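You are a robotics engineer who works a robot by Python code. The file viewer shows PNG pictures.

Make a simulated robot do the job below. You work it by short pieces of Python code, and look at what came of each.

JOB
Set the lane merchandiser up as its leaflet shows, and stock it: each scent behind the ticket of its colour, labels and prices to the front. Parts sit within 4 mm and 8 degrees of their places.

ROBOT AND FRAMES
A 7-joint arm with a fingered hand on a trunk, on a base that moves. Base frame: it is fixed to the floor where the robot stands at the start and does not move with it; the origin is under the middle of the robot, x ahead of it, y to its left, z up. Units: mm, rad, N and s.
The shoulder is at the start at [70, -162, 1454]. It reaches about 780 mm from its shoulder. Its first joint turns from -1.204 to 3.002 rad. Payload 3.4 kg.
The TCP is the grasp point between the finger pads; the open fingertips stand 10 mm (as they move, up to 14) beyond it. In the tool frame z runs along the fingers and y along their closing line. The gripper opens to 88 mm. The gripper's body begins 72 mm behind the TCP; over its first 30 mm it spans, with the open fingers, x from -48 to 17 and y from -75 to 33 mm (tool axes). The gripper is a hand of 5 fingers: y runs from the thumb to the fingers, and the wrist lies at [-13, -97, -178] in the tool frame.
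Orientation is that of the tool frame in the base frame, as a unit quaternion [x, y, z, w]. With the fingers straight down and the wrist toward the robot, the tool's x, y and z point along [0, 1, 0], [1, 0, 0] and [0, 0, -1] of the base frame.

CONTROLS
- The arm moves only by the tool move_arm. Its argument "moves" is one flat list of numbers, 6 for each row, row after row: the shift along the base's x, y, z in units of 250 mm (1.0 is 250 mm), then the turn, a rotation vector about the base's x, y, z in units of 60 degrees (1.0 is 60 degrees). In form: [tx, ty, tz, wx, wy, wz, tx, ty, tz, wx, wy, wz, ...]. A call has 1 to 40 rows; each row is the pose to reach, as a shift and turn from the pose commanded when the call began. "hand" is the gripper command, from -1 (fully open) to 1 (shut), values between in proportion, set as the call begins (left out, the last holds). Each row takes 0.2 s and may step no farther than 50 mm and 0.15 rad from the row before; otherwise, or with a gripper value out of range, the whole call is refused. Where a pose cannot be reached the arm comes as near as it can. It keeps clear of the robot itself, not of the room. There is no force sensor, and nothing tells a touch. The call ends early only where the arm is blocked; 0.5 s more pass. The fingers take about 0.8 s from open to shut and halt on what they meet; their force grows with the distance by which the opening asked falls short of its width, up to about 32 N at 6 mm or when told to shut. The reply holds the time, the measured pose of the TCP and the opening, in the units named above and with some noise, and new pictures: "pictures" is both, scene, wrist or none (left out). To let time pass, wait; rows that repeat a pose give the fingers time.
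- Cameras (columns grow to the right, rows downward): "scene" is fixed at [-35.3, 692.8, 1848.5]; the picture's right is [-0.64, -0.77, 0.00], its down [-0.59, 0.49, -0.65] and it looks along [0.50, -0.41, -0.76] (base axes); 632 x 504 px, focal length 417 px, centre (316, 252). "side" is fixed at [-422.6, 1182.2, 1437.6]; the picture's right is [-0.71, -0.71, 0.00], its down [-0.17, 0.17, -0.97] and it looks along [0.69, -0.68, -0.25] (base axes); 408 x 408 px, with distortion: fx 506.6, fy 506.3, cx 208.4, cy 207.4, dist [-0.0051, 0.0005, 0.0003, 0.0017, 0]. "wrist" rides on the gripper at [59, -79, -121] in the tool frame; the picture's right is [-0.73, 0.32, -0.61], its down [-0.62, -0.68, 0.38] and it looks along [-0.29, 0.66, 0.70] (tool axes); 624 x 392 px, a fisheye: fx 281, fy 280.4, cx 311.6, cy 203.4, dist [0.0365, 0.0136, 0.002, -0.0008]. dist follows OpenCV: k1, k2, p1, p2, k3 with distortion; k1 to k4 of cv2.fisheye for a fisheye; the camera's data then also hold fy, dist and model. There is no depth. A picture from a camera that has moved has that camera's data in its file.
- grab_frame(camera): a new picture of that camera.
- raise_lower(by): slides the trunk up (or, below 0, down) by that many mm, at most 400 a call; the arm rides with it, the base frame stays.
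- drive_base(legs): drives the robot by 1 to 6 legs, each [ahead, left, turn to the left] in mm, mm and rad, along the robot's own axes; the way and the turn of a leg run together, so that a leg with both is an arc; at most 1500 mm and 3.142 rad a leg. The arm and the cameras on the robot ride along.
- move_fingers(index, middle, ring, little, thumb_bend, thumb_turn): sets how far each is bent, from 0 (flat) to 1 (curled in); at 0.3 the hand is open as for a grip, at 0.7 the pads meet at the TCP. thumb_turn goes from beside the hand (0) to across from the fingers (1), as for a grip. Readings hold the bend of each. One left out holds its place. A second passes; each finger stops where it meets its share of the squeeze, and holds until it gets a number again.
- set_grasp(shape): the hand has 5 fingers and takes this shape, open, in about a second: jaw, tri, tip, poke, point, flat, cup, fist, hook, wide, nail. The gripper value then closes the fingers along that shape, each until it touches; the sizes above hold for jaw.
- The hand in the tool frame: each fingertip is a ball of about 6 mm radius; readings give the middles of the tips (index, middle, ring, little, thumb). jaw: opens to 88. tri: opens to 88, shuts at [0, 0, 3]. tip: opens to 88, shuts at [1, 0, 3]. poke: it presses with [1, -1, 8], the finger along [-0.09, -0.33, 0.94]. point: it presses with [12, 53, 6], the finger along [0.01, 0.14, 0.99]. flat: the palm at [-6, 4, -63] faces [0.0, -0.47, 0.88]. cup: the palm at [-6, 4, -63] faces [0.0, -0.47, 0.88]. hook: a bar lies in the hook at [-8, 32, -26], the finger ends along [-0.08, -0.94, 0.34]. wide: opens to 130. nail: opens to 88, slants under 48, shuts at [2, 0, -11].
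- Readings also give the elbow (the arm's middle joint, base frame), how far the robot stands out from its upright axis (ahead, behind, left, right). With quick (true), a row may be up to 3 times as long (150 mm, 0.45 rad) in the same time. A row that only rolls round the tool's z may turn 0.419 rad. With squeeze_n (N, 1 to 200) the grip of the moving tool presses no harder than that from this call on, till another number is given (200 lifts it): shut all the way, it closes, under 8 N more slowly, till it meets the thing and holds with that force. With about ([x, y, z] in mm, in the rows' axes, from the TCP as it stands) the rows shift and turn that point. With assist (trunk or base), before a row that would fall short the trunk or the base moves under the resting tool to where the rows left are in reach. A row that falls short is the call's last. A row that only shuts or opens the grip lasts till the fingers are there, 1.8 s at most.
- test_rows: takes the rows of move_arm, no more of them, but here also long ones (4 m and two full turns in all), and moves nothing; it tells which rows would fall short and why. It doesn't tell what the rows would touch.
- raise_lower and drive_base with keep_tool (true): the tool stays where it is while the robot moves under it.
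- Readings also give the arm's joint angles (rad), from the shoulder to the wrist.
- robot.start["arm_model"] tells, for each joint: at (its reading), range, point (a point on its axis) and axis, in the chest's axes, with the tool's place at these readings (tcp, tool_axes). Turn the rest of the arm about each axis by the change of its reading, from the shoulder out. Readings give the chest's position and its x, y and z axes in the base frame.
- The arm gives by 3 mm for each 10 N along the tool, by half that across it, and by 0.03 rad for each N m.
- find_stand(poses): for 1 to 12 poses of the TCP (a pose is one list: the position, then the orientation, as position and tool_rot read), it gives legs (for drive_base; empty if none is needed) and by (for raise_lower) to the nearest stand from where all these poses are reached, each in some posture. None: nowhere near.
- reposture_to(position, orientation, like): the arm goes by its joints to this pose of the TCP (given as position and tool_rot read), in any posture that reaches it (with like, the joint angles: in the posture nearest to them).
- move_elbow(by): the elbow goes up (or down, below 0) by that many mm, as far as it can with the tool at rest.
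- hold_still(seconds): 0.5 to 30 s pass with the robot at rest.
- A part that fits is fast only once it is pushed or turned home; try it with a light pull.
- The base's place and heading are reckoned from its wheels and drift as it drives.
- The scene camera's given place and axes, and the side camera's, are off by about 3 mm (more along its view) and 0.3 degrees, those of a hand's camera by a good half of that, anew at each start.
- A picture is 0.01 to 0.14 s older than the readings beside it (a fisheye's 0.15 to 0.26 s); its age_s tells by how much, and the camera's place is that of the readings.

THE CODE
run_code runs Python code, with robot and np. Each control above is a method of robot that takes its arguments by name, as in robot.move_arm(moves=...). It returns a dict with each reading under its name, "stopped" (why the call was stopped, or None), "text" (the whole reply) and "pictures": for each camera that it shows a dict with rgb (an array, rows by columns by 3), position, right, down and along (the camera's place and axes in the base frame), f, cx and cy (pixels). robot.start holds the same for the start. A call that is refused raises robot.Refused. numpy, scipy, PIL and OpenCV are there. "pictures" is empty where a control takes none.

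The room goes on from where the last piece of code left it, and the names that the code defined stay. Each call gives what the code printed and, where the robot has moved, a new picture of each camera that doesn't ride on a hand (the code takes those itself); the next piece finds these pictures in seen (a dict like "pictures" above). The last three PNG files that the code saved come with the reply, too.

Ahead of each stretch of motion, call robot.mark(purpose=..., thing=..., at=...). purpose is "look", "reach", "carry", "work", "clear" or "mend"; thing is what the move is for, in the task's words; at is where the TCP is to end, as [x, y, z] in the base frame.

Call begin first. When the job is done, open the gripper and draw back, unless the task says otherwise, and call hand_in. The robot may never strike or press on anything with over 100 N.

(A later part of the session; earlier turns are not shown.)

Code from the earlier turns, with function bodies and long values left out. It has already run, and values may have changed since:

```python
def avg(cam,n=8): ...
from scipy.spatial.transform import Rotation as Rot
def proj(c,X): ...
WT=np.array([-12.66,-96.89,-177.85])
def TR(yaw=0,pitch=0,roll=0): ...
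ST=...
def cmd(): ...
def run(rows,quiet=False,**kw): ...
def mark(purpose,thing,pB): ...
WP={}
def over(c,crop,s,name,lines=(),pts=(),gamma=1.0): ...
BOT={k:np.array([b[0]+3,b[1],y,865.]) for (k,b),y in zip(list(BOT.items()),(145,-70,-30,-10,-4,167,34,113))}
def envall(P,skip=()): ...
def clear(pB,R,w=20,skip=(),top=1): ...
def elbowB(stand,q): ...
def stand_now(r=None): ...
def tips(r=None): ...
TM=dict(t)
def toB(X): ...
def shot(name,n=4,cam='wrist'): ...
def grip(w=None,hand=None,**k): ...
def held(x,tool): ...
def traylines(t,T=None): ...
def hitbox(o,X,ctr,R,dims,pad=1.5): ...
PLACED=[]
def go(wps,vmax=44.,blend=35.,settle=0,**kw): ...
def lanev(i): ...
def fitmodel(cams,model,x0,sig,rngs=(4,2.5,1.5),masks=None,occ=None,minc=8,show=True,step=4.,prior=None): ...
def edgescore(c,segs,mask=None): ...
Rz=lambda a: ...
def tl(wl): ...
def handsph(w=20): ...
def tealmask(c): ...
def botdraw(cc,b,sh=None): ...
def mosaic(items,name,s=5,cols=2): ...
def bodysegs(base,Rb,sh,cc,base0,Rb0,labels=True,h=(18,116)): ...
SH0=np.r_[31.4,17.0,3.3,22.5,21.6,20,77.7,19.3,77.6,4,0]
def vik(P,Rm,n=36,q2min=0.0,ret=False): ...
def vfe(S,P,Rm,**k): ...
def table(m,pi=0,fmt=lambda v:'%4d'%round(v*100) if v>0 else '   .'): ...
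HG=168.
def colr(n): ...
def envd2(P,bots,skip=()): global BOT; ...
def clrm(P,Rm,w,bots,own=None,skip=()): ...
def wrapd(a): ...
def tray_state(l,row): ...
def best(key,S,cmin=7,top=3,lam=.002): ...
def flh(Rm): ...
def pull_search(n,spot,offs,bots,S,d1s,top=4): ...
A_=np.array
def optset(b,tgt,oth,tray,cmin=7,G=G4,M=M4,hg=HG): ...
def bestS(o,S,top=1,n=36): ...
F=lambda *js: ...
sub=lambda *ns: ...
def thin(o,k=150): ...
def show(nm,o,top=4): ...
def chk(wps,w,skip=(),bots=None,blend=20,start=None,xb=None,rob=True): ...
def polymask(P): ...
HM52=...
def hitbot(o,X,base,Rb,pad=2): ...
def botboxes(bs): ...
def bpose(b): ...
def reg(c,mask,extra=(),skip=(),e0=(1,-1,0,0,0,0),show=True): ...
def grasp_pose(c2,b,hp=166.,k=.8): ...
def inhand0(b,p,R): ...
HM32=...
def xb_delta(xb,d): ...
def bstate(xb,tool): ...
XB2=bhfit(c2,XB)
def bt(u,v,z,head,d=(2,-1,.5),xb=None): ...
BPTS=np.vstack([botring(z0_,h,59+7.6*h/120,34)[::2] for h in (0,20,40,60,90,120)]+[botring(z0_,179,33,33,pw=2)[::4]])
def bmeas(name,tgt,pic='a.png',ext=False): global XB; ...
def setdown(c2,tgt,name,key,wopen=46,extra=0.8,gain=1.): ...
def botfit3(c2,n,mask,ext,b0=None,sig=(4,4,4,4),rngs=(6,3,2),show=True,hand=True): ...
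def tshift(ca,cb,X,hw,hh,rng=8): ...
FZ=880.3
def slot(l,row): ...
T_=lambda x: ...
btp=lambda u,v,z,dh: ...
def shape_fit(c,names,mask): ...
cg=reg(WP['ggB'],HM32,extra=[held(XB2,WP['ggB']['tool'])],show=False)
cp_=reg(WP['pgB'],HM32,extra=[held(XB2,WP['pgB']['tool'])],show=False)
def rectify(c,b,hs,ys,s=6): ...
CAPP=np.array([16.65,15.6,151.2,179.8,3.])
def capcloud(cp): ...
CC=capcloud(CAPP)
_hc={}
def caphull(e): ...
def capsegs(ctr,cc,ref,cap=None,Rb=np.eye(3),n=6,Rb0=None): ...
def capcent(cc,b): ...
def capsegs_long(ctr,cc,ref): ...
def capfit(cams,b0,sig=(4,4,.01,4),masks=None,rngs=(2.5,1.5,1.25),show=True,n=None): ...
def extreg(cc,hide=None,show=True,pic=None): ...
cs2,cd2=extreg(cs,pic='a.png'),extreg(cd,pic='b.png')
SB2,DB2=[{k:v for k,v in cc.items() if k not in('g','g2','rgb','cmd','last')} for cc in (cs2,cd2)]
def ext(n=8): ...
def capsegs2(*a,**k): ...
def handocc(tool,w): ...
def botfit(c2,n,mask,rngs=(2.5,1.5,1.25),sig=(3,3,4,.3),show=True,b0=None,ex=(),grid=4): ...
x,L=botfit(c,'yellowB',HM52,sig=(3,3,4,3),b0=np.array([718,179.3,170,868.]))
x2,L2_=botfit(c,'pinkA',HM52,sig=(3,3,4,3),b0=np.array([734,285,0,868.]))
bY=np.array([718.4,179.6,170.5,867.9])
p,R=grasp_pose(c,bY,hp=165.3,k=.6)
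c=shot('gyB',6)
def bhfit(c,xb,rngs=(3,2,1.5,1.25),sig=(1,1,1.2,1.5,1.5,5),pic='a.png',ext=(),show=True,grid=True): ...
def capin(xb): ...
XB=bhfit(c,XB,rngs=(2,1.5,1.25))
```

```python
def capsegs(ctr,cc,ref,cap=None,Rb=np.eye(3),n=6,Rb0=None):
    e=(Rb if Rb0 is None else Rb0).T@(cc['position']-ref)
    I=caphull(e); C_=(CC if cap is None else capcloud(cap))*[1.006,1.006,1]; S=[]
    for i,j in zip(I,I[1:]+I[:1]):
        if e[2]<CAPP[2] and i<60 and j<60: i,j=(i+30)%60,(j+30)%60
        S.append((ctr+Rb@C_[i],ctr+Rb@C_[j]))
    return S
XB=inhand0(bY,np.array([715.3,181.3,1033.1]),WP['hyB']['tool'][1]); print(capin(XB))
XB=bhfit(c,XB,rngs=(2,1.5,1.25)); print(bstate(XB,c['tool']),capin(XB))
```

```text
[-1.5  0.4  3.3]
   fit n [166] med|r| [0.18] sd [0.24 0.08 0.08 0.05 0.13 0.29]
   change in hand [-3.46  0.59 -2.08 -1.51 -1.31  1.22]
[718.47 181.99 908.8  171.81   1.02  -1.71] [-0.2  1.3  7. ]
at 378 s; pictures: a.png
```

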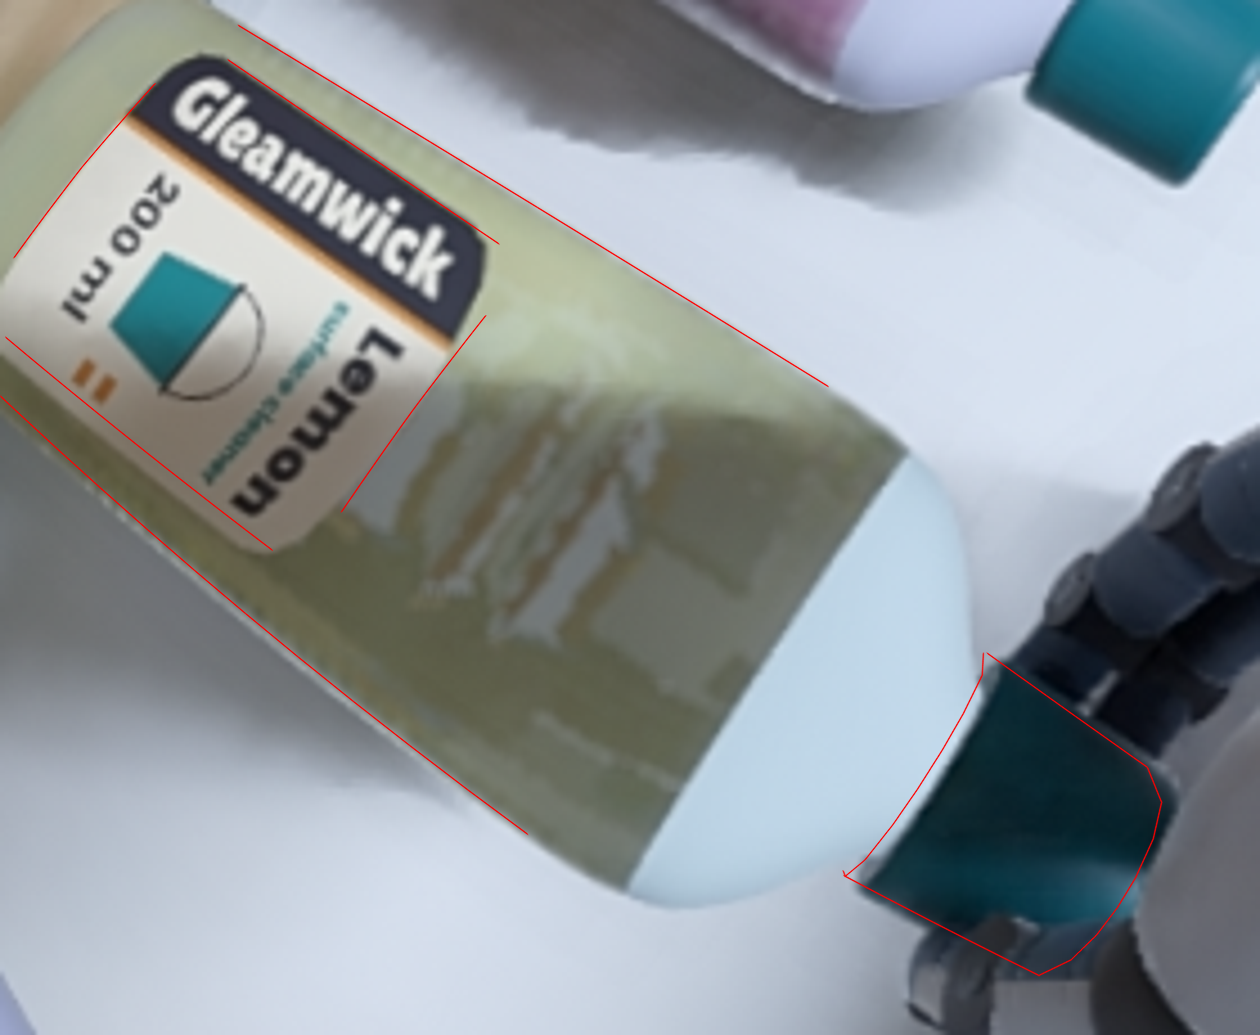

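```python
X0=inhand0(bY,np.array([715.3,181.3,1033.1]),WP['hyB']['tool'][1])
def bshow(c,xb,name,s=3.5):
    b_,Rb=held(xb,c['tool']); uv=proj(c,b_+[0,0,90]).round().astype(int)
    return over(c,(max(uv[0]-160,0),max(uv[1]-130,0),uv[0]+160,uv[1]+130),s,name,lines=[[s_[0],s_[1]] for s_ in bodysegs(b_,Rb,SH0,c,b_,Rb)+capsegs(b_,c,b_,Rb=Rb)],gamma=.8)
bshow(c,X0,'b.png')
for t0 in ((0,0),(-1,-.5)):
    X1_=bhfit(c,xb_delta(X0,np.array([0,0,0,t0[0],t0[1],0.])),rngs=(3,2,1.5,1.25),grid=False,sig=(.4,.6,.6,1.5,1.5,4),pic=None); print(bstate(X1_,c['tool']),capin(X1_))
bshow(c,X1_,'a.png')
E_=ext(); b_,Rb=held(X1_,c['tool'])
mosaic([(cc,b_+[0,0,80],35,50,[[s[0],s[1]] for s in bodysegs(b_,Rb,SH0,cc,b_,Rb)+capsegs(b_,cc,b_,Rb=Rb)]) for cc in E_],'c.png',s=8)
```

```text
fit n [149] med|r| [0.22] sd [0.24 0.09 0.06 0.06 0.11 0.28]
   change in hand [ 0.36  0.22 -0.81 -0.71 -0.25  3.73]
[717.41 180.23 909.98 174.3    0.11  -0.76] [-0.7  0.   3.2]
   fit n [160] med|r| [0.26] sd [0.24 0.08 0.08 0.04 0.11 0.32]
   change in hand [-0.62 -0.12 -1.18 -0.07  0.03  2.01]
[718.05 181.55 909.63 172.58   0.24  -1.15] [-0.5  0.8  4. ]
at 378 s; pictures: b.png, a.png, c.png
```

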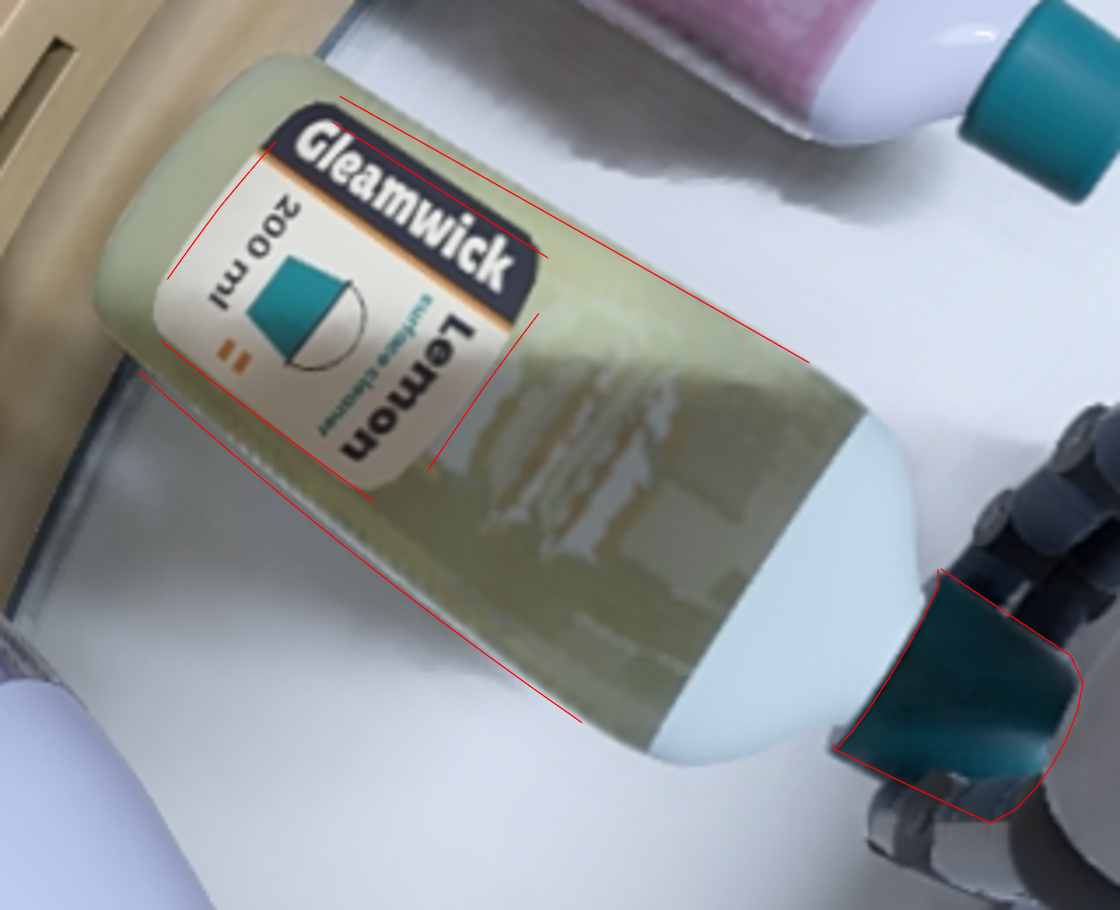

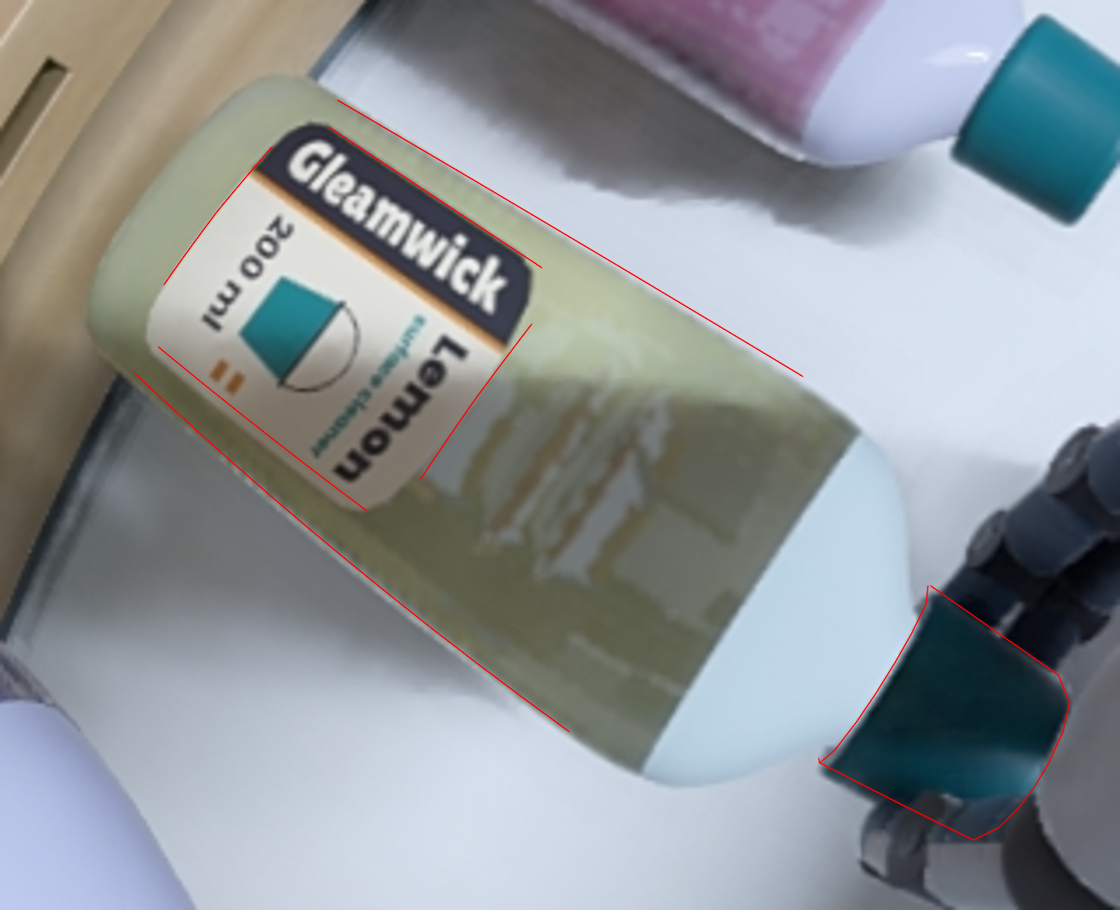

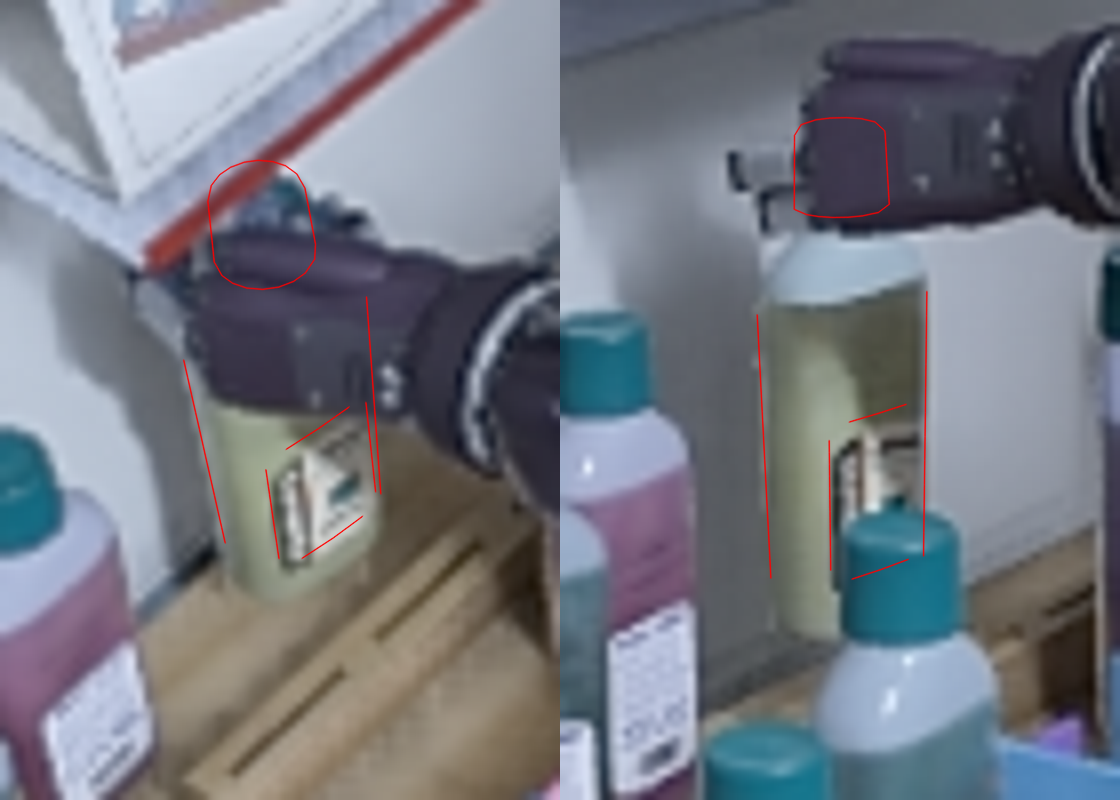

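```python
XB=X1_; lv=lanev(2); D_=(3,0,1.3)
hm=-72
wps=[bt(672,192,909,173,D_),bt(632,205,940,178,D_),bt(590,235,960,200,D_),bt(552,295,962,245,D_),bt(522,lv-6,962,282,D_)+(30,),bt(517.5,lv,952,hm,D_)+(20,),bt(517.5,lv,FZ+6,hm,D_)+(18,)]
rows=chk(wps,32,blend=12,xb=XB)
print([ bstate(XB,r_)[:4].round().tolist() for r_ in rows])
print([min((round(float(v.min())),k) for k,v in envall(held(XB,r_)[0]+(BPTS+[0,0,3])@held(XB,r_)[1].T,('bench',)).items()) for r_ in rows])
print([clear(*r_,32) for r_ in rows])
```

```text
rows 25 hand (21.2, 'purpleB') at row 24, ik 0.39 at row 6 bottle (7.4, 'rail') at row 24 forearm axis (71, 'purpleB') | every row is in reach
[[705.0, 186.0, 909.0, 173.0], [675.0, 192.0, 912.0, 173.0], [641.0, 203.0, 936.0, 177.0], [623.0, 214.0, 947.0, -176.0], [608.0, 224.0, 954.0, -168.0], [594.0, 235.0, 961.0, -160.0], [587.0, 245.0, 962.0, -153.0], [580.0, 255.0, 962.0, -145.0], [574.0, 266.0, 962.0, -137.0], [567.0, 276.0, 963.0, -129.0], [561.0, 286.0, 963.0, -122.0], [556.0, 294.0, 963.0, -116.0], [552.0, 301.0, 963.0, -111.0], [547.0, 308.0, 963.0, -106.0], [543.0, 315.0, 963.0, -100.0], [539.0, 322.0, 963.0, -95.0], [535.0, 329.0, 963.0, -90.0], [530.0, 336.0, 963.0, -84.0], [526.0, 343.0, 963.0, -80.0], [524.0, 347.0, 960.0, -76.0], [521.0, 350.0, 954.0, -73.0], [520.0, 351.0, 940.0, -72.0], [520.0, 351.0, 922.0, -72.0], [520.0, 351.0, 904.0, -72.0], [520.0, 351.0, 888.0, -72.0]]
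[(12, 'holder'), (15, 'holder'), (22, 'purpleB'), (30, 'purpleB'), (27, 'd1'), (21, 'd1'), (20, 'd1'), (21, 'd1'), (22, 'd1'), (22, 'd2'), (20, 'd2'), (20, 'd2'), (20, 'd2'), (20, 'd2'), (20, 'd2'), (20, 'd2'), (20, 'd2'), (21, 'd2'), (22, 's2'), (18, 's2'), (14, 's2'), (13, 's2'), (13, 's2'), (12, 's2'), (7, 'rail')]
[(22.1, 'shelf'), (25.9, 'shelf'), (29.3, 'shelf'), (42.1, 'shelf'), (49.4, 'shelf'), (61.2, 'shelf'), (70.2, 'shelf'), (78.2, 'shelf'), (81.2, 'shelf'), (84.4, 'shelf'), (87.7, 'shelf'), (90.4, 'shelf'), (93.2, 'shelf'), (88.9, 'purpleB'), (79.7, 'purpleB'), (71.3, 'purpleB'), (64.4, 'purpleB'), (55.6, 'shelf'), (43.1, 'shelf'), (33.9, 'shelf'), (25.5, 'shelf'), (22.9, 'shelf'), (26.1, 'shelf'), (33.2, 'shelf'), (21.2, 'purpleB')]
at 378 s; pictures: scene, side
```

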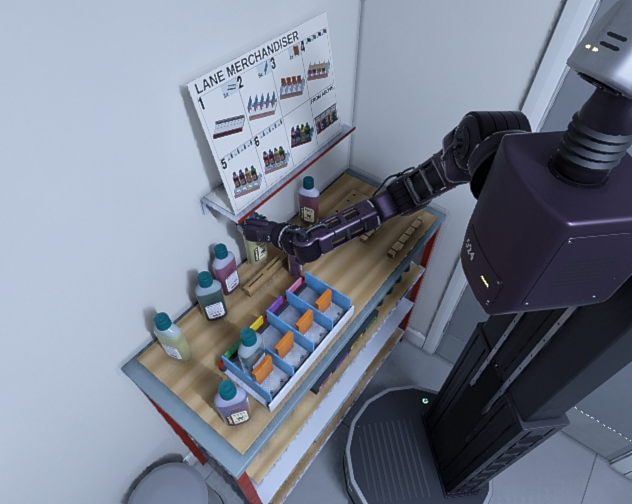

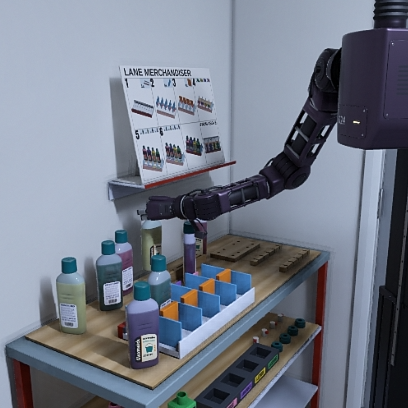

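```python
hm=-78
wps=[bt(672,192,909,173,D_),bt(632,205,940,178,D_),bt(590,235,960,200,D_),bt(552,295,962,242,D_),bt(522,lv-6,962,277,D_)+(30,),bt(517,lv,952,hm,D_)+(20,),bt(517,lv,FZ+6,hm,D_)+(18,)]
rows=chk(wps,32,blend=12,xb=XB)
go(wps,blend=12,settle=2); tips()
c=shot('pyB',6); c2=reg(c,HM32,extra=[held(XB,c['tool'])]); print(c2['tool'][0]-c['cmd'][0],bstate(XB,c2['tool']))
b_,Rb=held(XB,c2['tool'])
over(c2,(0,0,624,392),2,'a.png',lines=[[s_[0],s_[1]] for s_ in bodysegs(b_,Rb,SH0,c2,b_,Rb)+capsegs(b_,c2,b_,Rb=Rb)]+botdraw(c2,BOT['b3'])+traylines(TM),gamma=.8)
E_=ext()
mosaic([(cc,b_+[0,0,80],35,50,[[s[0],s[1]] for s in bodysegs(b_,Rb,SH0,cc,b_,Rb)+capsegs(b_,cc,b_,Rb=Rb)]) for cc in E_],'c.png',s=8)
```

```text
rows 24 hand (21.7, 'shelf') at row 0, ik 0.39 at row 6 bottle (7.8, 'rail') at row 23 forearm axis (79, 'purpleB') | every row is in reach
t 383.5 p [ 520.2  348.9 1054. ] err [0.5 1.8 0. ] rot err [ 0.28  0.1  -0.18] grip 22.7 stopped None
   q [ 0.06  0.58 -0.22  1.32 -1.02  1.1  -0.11] elbow [ 385.  -12. 1193.] chest [  79.  140. 1455.]
   tips [[6.8, 18.1, 3.1], [-7.5, 17.6, 3.9], [-20.7, -3.4, -54.8], [-31.1, -5.1, -58.6], [0.5, -22.6, 1.0]] bend [0.58, 0.59, 1.0, 1.0, 0.55, 1.0] w 22.7
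   fit n [46] med|r| [0.4] sd [0.66 2.52 1.52 0.23 0.25 0.1 ]
   tray seen off by [-1.26 -0.33 -0.86  0.1   0.04 -0.62]
[0.62 1.32 2.29] [520.5  352.8  889.9  -77.67   0.03  -0.13]
at 384 s; pictures: scene, side, a.png, c.png
```

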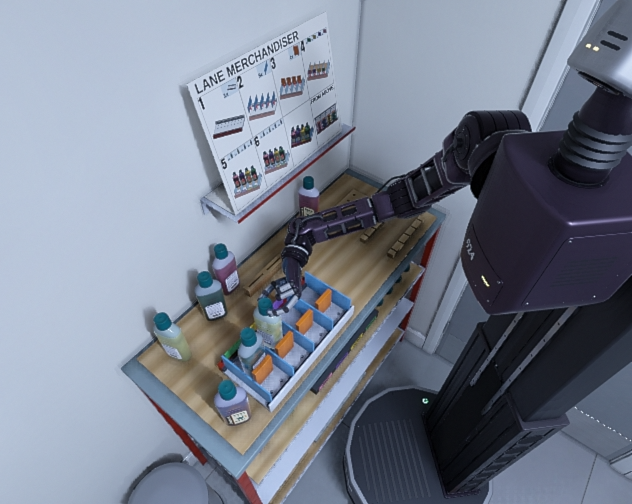

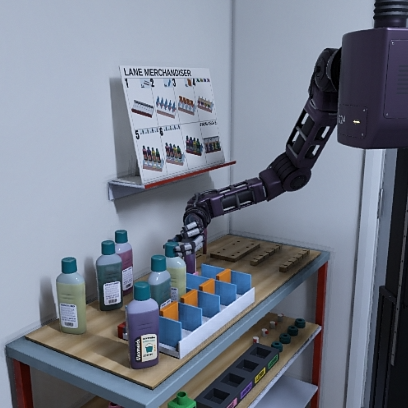

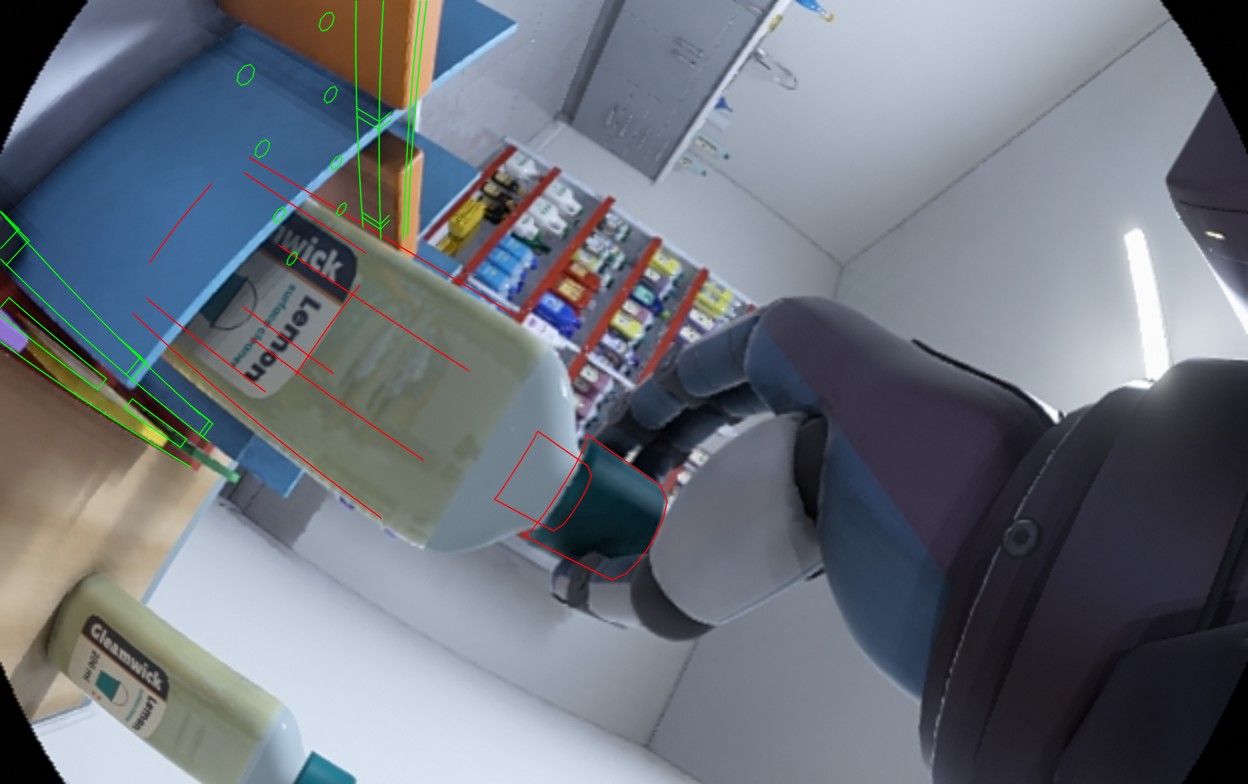

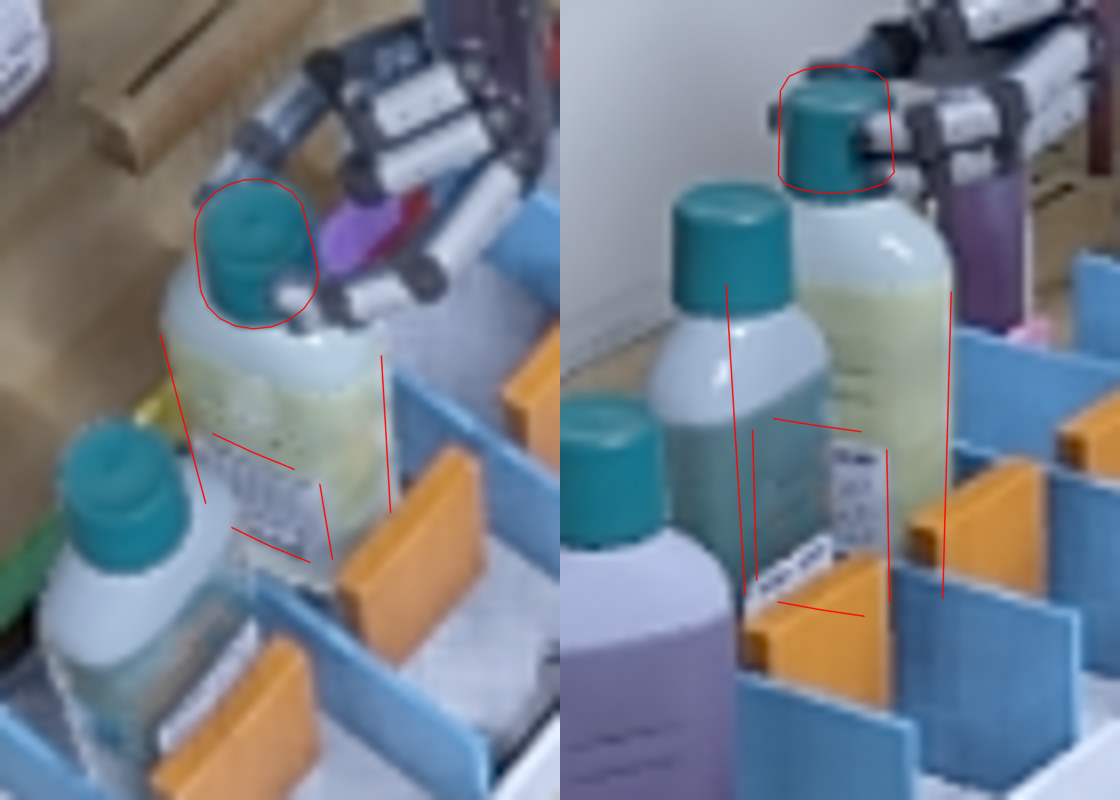

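```python
def extfit(E_,base,Rb,tool,w=32,sig=(3,3,3,.7,.7,2),n=None,show=True,pic=None):
    def pose(d):
        R2=Rot.from_rotvec(np.radians(d[3:6])).as_matrix()@Rb; return base+Rb@[0,0,166]+d[:3]-R2@[0,0,166],R2
    hid=handocc(tool,w)
    occ=lambda cc,X:any(hitbot(cc['position'],X,*bpose(b),pad=3) for k,b in BOT.items() if k!=n) or any(hitbox(cc['position'],X,*b_,pad=4) for b_ in PLACED) or hid(cc['position'],X)
    model=lambda d,cc,ref:capsegs2(pose(d)[0],cc,pose(ref)[0],Rb=pose(d)[1],Rb0=pose(ref)[1])+bodysegs(*pose(d),SH0,cc,*pose(ref))
    d=fitmodel(E_,model,np.zeros(6),sig,rngs=(2.5,1.75,1.25),occ=occ,step=2,show=show); b_,R2=pose(d)
    if pic: mosaic([(cc,b_+[0,0,100],35,45,[[s[0],s[1]] for s in model(d,cc,d)]) for cc in E_],pic,s=8)
    return np.r_[b_,np.degrees(np.arctan2(R2[1,0],R2[0,0])),np.degrees(np.arcsin(R2[:2,2]))].round(2)
b_,Rb=held(XB,c['tool']); print(bstate(XB,c['tool'])); s=extfit(E_,b_,Rb,c['tool'],pic='c.png'); print(s)
```

```text
[520.79 353.14 889.33 -78.28   0.07  -0.22]
   fit n [31, 23] med|r| [0.15, 0.08] sd [0.52 0.49 0.51 0.41 0.4  1.05]
[518.87 350.96 885.21 -77.26   0.94  -0.38]
at 384 s; pictures: c.png
```

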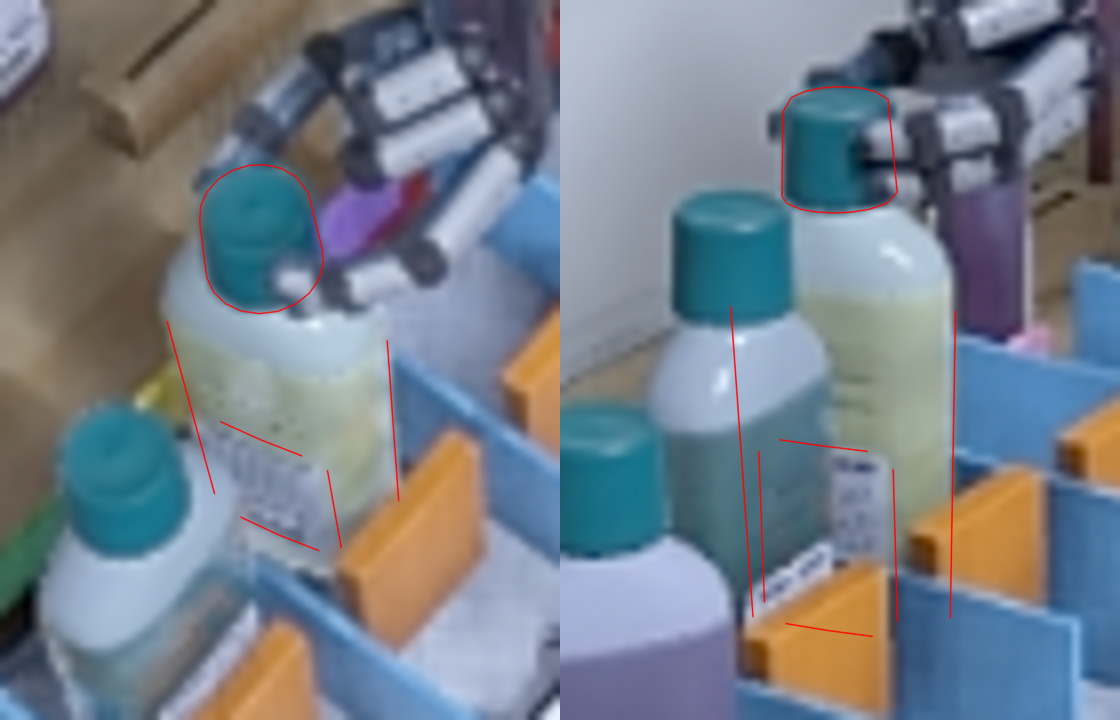

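```python
p,R=cmd(); q=p+[-1,0,-6.0]
run([(p+[-.5,0,-2.5],R),(p+[-1,0,-4.8],R),(q,R)])
mark('clear','lemon bottle',q+[0,-10,26]); grip(54)
E_=ext(); s=extfit(E_,np.array([518,351,FZ]),Rz(-77),(toB(ST['last']['position']),R),w=54,sig=(3,3,1,.01,.01,2),pic='c.png'); print(s)
BOT['y2']=np.array([s[0],s[1],s[3],FZ])
RG=TR(62,0,0); pg=np.array([s[0],s[1],FZ+HG])+[3,0,1]
wps=[(q+R@[0,0,-14]+[0,0,8],TR(157,0,-68)),(pg+[2,-8,30],TR(120,0,-30)),(pg+[0,0,28],RG)]
rows=chk(wps,54,blend=25)
print(tl(wps+[(pg,RG),(pg+[0,0,5],Rz(40)@RG),(pg+[-18,0,5],Rz(77)@RG)]))
```

```text
t 384.3 p [ 518.5  347.4 1049.8] err [-0.2  0.3  1.8] rot err [ 0.24 -0.01 -0.17] grip 22.6 stopped None
   q [ 0.06  0.57 -0.22  1.31 -1.02  1.11 -0.13] elbow [ 382.  -10. 1192.] chest [  79.  140. 1455.]
   tips [[8.0, 32.1, 4.4], [-6.8, 32.9, 2.8], [-20.9, -5.3, -47.7], [-29.4, -6.5, -52.2], [-0.2, -33.7, 1.7]] bend [0.45, 0.45, 0.96, 0.97, 0.45, 0.99] w 55.5
   fit n [38, 24] med|r| [0.23, 0.1] sd [0.37 0.37 0.4  0.01 0.01 1.18]
[518.22 351.1  880.16 -78.61   0.    -0.  ]
rows 19 hand (4.2, 'y2') at row 6, ik 0.40 at row 18 forearm axis (85, 'purpleB') | every row is in reach
every row is in reach
at 386 s; pictures: scene, side, c.png
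```

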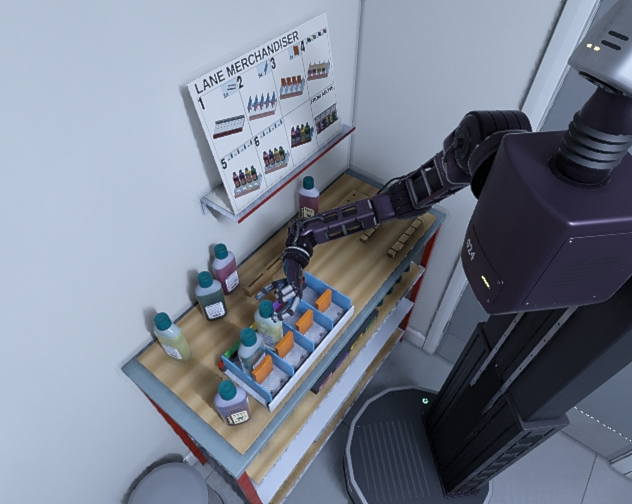

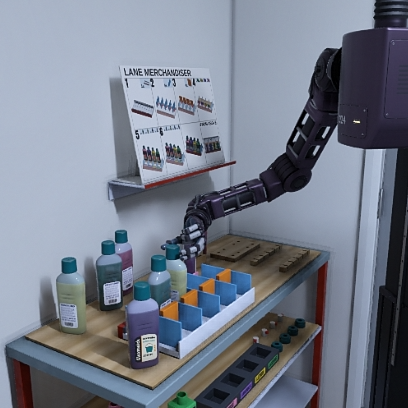

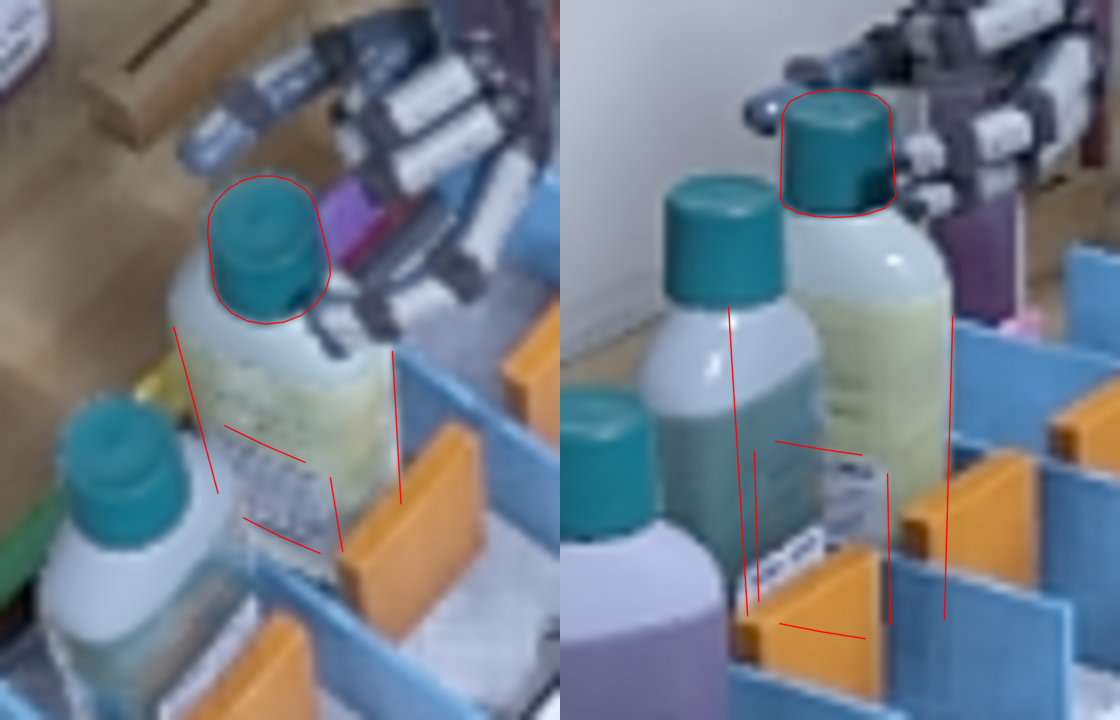

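```python
wps=[(q+R@[0,0,-8]+[0,0,26],TR(159,0,-66)),(pg+[0,-3,32],TR(120,0,-32)),(pg+[0,0,28],RG)]
rows=chk(wps,54,blend=18)
mark('reach','lemon bottle',pg); go(wps,blend=18,settle=2)
c=shot('hy2',6); c2=reg(c,HM52); print(c2['tool'][0]-c['cmd'][0])
E_=ext()
x,L=botfit(c2,'y2',HM52,sig=(3,3,4,3)); print('wrist only',x)
xg,Lg=botfit(c2,'b3',HM52,sig=(3,3,4,3)); print('b3 wrist only',xg)
x,L=botfit(c2,'y2',HM52); print(x)
xg,Lg=botfit(c2,'b3',HM52); print('b3',xg)
over(c2,(0,60,400,392),3.5,'a.png',lines=L+Lg+traylines(TM),gamma=.8)
```

```text
rows 19 hand (8.4, 'y2') at row 0, ik 0.40 at row 18 forearm axis (87, 'purpleB') | every row is in reach
t 390.0 p [ 520.8  352.2 1077.5] err [-0.5  1.1  0.2] rot err [ 0.18  0.18 -0.19] grip 55.4 stopped None
   q [ 0.12  0.24 -0.06  1.96 -2.78  1.41  3.02] elbow [ 335.   66. 1160.] chest [  78.  140. 1454.]
   fit n [84] med|r| [0.19] sd [1.03 0.93 0.39 0.16 0.18 0.07]
   tray seen off by [ 3.27 -1.12 -1.52  0.03 -0.02 -0.12]
[-3.23  0.96  0.98]
   fit n [51] med|r| [0.29] sd [0.25 0.15 0.03 0.43]
wrist only [516.82 350.86 -79.4  883.72]
   fit n [58] med|r| [0.12] sd [0.17 0.27 0.35 0.36]
b3 wrist only [500.08 425.37   5.36 883.86]
   fit n [46] med|r| [0.46] sd [0.18 0.1  0.35 0.28]
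[518.5  351.35 -81.31 880.66]
   fit n [53] med|r| [0.36] sd [0.13 0.24 0.34 0.27]
b3 [501.12 428.25   3.18 880.4 ]
at 390 s; pictures: scene, side, a.png
```

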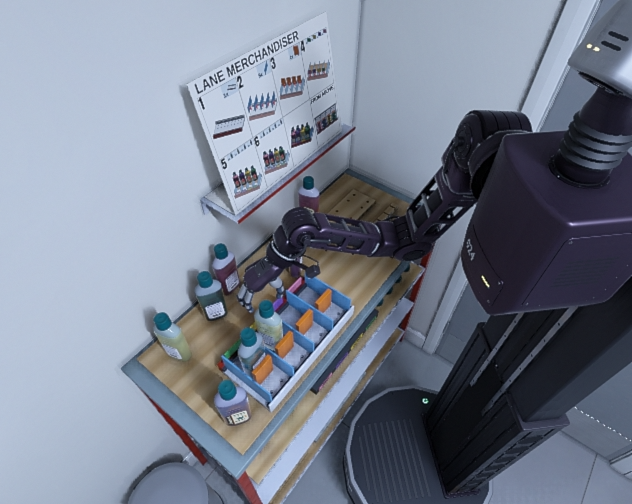

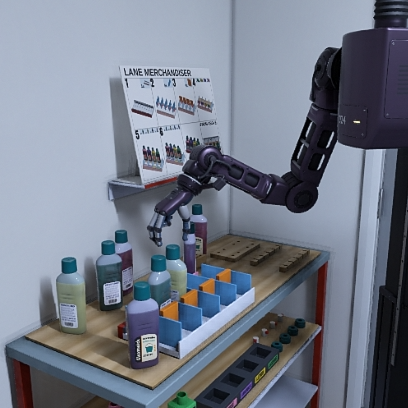

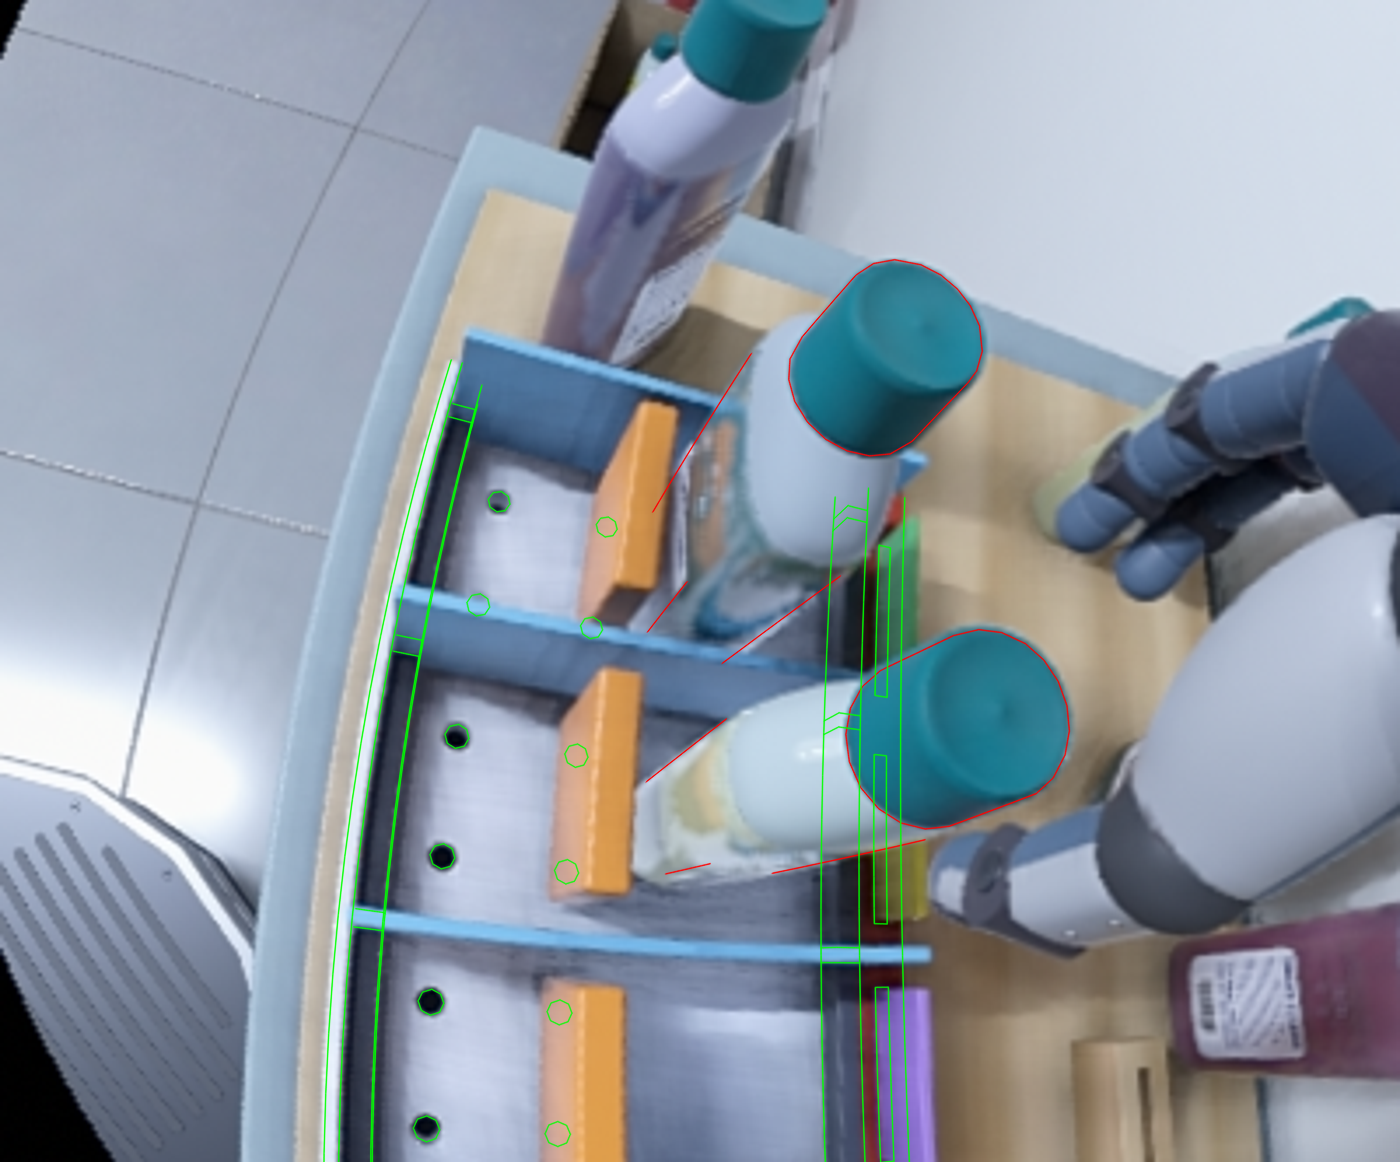

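```python
CAPP=np.array([17.0,15.9,150.9,180.1,3.]); CC=capcloud(CAPP); _hc.clear()
x,L=botfit(c2,'y2',HM52,sig=(3,3,4,3)); print('wrist only',x)
xg,Lg=botfit(c2,'b3',HM52,sig=(3,3,4,3)); print('b3 wrist only',xg)
x,L=botfit(c2,'y2',HM52,ex=E_); xg,Lg=botfit(c2,'b3',HM52,ex=E_); print('joint',x,xg)
svB=BOT; BOT={k:v for k,v in BOT.items() if k not in('b3','y2')}
Xn=bhfit(cg,XB2,rngs=(2,1.5,1.25),sig=(1.5,1.5,3,1.5,1.5,5),pic='b.png',grid=False); print(capin(Xn),bstate(Xn,cg['tool']),'hover',bstate(Xn,cp_['tool']))
BOT=svB
BOT['y2']=np.r_[x[:3],FZ]; BOT['b3']=np.r_[xg[:3],FZ]
RG=cmd()[1]
for nxt in ([(A_([505,345,1085]),TR(135,0,0)),(A_([600,320,1100]),TR(110,0,-35)),(A_([700,300,1045]),TR(75,0,-68))],[(A_([505,345,1085]),TR(135,0,0)),(A_([501,428,1080]),TR(110,0,-10)),(A_([501,428,1049]),TR(110,0,-10))]):
    print(tl([(pg,RG),(pg+[0,0,5],Rz(40)@RG),(pg+[-18,0,5],Rz(79)@RG)]+nxt))
```

```text
fit n [55] med|r| [0.37] sd [0.14 0.   0.42 0.24]
wrist only [518.09 351.39 -80.63 881.55]
   fit n [54] med|r| [0.19] sd [0.18 0.29 0.39 0.38]
b3 wrist only [501.6  427.98   1.43 880.53]
   fit n [49, 37, 27] med|r| [0.35, 0.28, 0.24] sd [0.12 0.09 0.38 0.17]
   fit n [53, 44, 32] med|r| [0.19, 0.36, 0.23] sd [0.08 0.11 0.37 0.14]
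joint [518.19 351.76 -79.37 880.72] [501.47 427.79   1.5  880.55]
   fit n [93] med|r| [0.24] sd [0.24 0.22 0.32 0.1  0.1  0.23]
   change in hand [ 1.78  0.88 -0.24 -0.62  1.16  0.15]
[-2.4  1.6  4.9] [627.8  305.63 886.81  -7.84   0.99   0.74] hover [497.05 427.32 890.87  -0.11   1.39   0.56]
would fall short: row 6 (row 6: the arm would meet the robot's body; short by 28.0 mm and 0.192 rad; another posture of the arm reaches the last pose; with assist the robot looks for a place from whic
every row is in reach
at 390 s; pictures: scene, side, b.png
```

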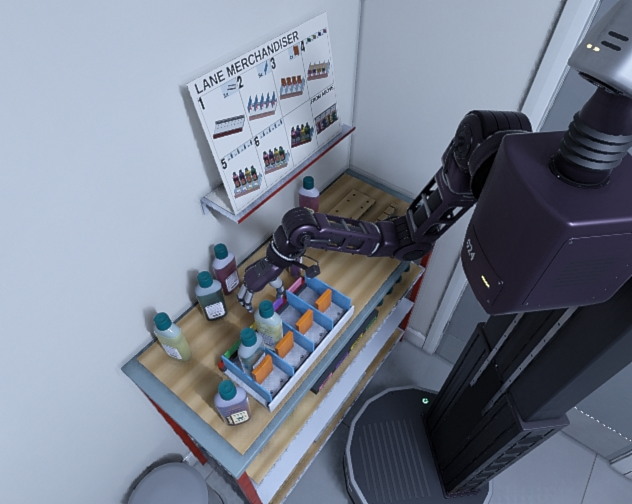

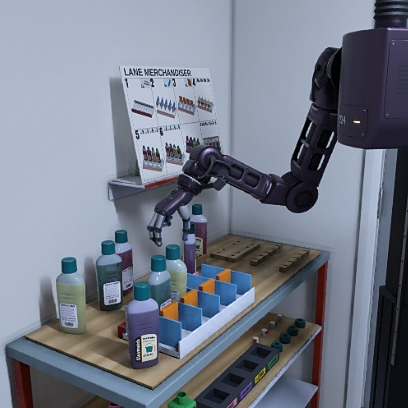

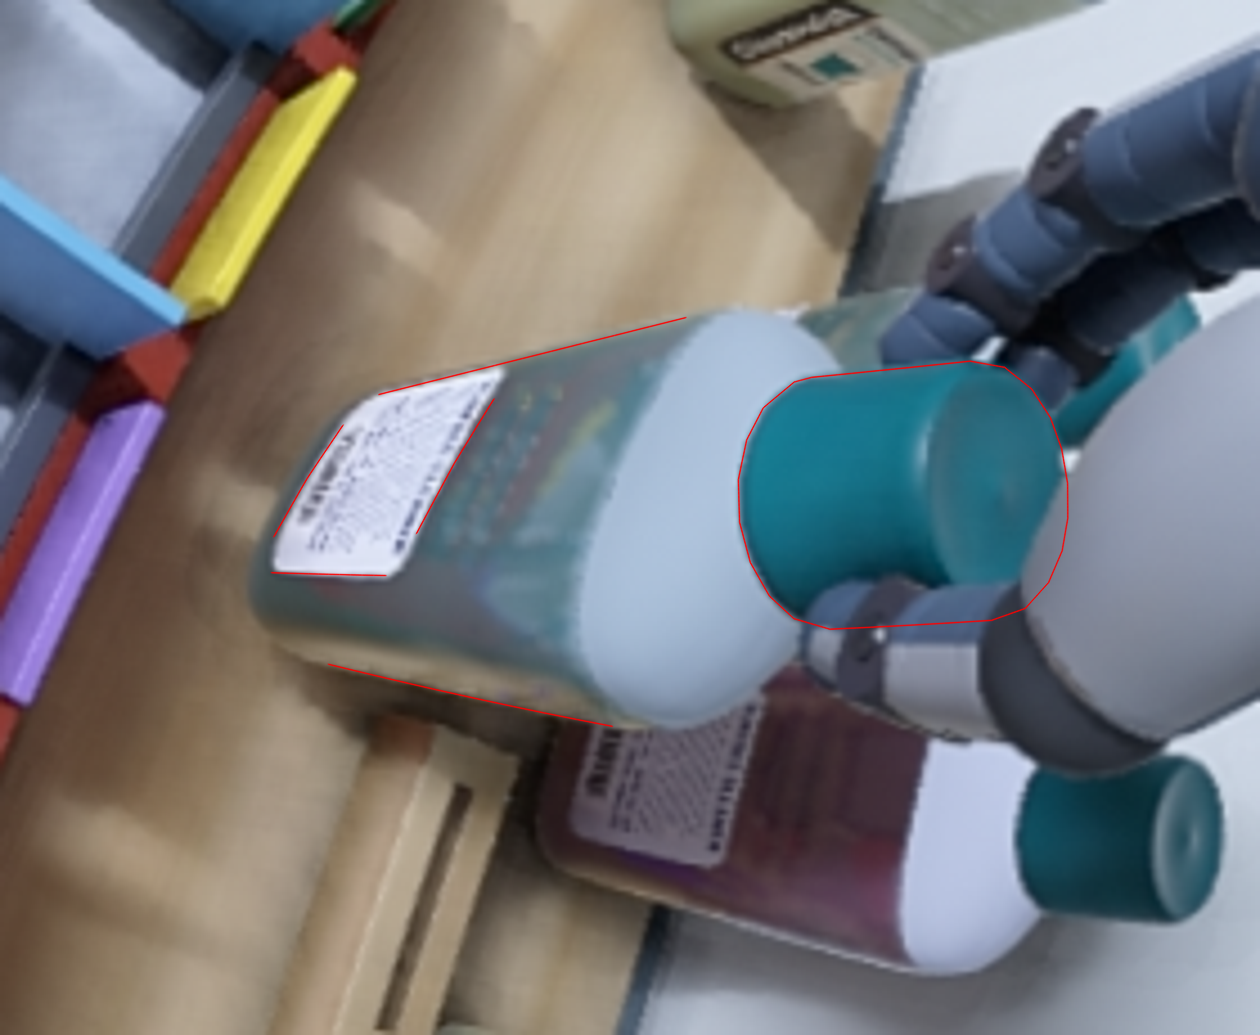

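```python
SH0[:]=[31.9,17.2,3.3,22.7,21.8,18.8,77.3,18.8,77.8,4,0]
PINCH=np.array([-2.,1.,3.3])
def grasp_pose(c2,b,hp=166.,k=.8):
    R=c2['cmd'][1]; d=c2['cmd'][0]-c2['tool'][0]
    return np.array([b[0],b[1],b[3]+hp])-c2['tool'][1]@PINCH+d*k,R
b=BOT.pop('y2'); p,R=grasp_pose(c2,b,k=1.); dC=c2['cmd'][0]-c2['tool'][0]
go([(p+[0,0,12],R,14),(p,R,9)],blend=4,settle=1)
r=ST['last']; tp=(c2['tool'][0]+toB(r['position'])-toB(c2['last']['position']),c2['tool'][1]); print('cap in tool before closing',capin(inhand0(b,*tp)))
grip(hand=1,squeeze_n=20)
XB=inhand0(b,*tp); lv=lanev(2)
mark('carry','lemon bottle',[499.2,lv,1049])
wps=[bt(b[0],b[1],FZ+6,b[2],dC)+(8,),bt(516,lv,FZ+7,-35,dC),bt(507,lv,FZ+7,-8,dC),bt(500.5,lv,FZ+5,0,dC)+(20,)]
rows=chk(wps,32,blend=10,xb=XB)
print([min((round(float(v.min())),k) for k,v in envall(held(XB,(r_[0]-dC,r_[1]))[0]+(BPTS+[0,0,3])@held(XB,r_)[1].T,('bench',)).items()) for r_ in rows])
```

```text
t 391.1 p [ 519.   350.6 1049.5] err [-0.2 -0.2  0.8] rot err [ 0.15  0.07 -0.19] grip 55.4 stopped None
   q [ 0.08  0.22 -0.06  1.9  -2.79  1.31  2.98] elbow [ 321.   62. 1157.] chest [  78.  140. 1454.]
cap in tool before closing [-1.1  2.1  4. ]
   tips [[8.4, 19.1, 3.1], [-8.3, 18.8, 2.6], [-20.9, -6.1, -50.3], [-30.3, -7.6, -54.8], [0.2, -21.1, 1.6]] bend [0.58, 0.59, 0.98, 0.99, 0.56, 1.0] w 26.7
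rows 14 hand (28.3, 'b3') at row 13, ik 0.27 at row 13 bottle (4.8, 'd2') at row 12 forearm axis (94, 'shelf') | every row is in reach
[(9, 's2'), (9, 's2'), (9, 's2'), (10, 's2'), (11, 's2'), (10, 'd3'), (9, 'd2'), (8, 'd2'), (7, 'd2'), (7, 'd2'), (7, 'd2'), (7, 'd2'), (6, 'd2'), (6, 'd2')]
at 393 s; pictures: scene, side
```

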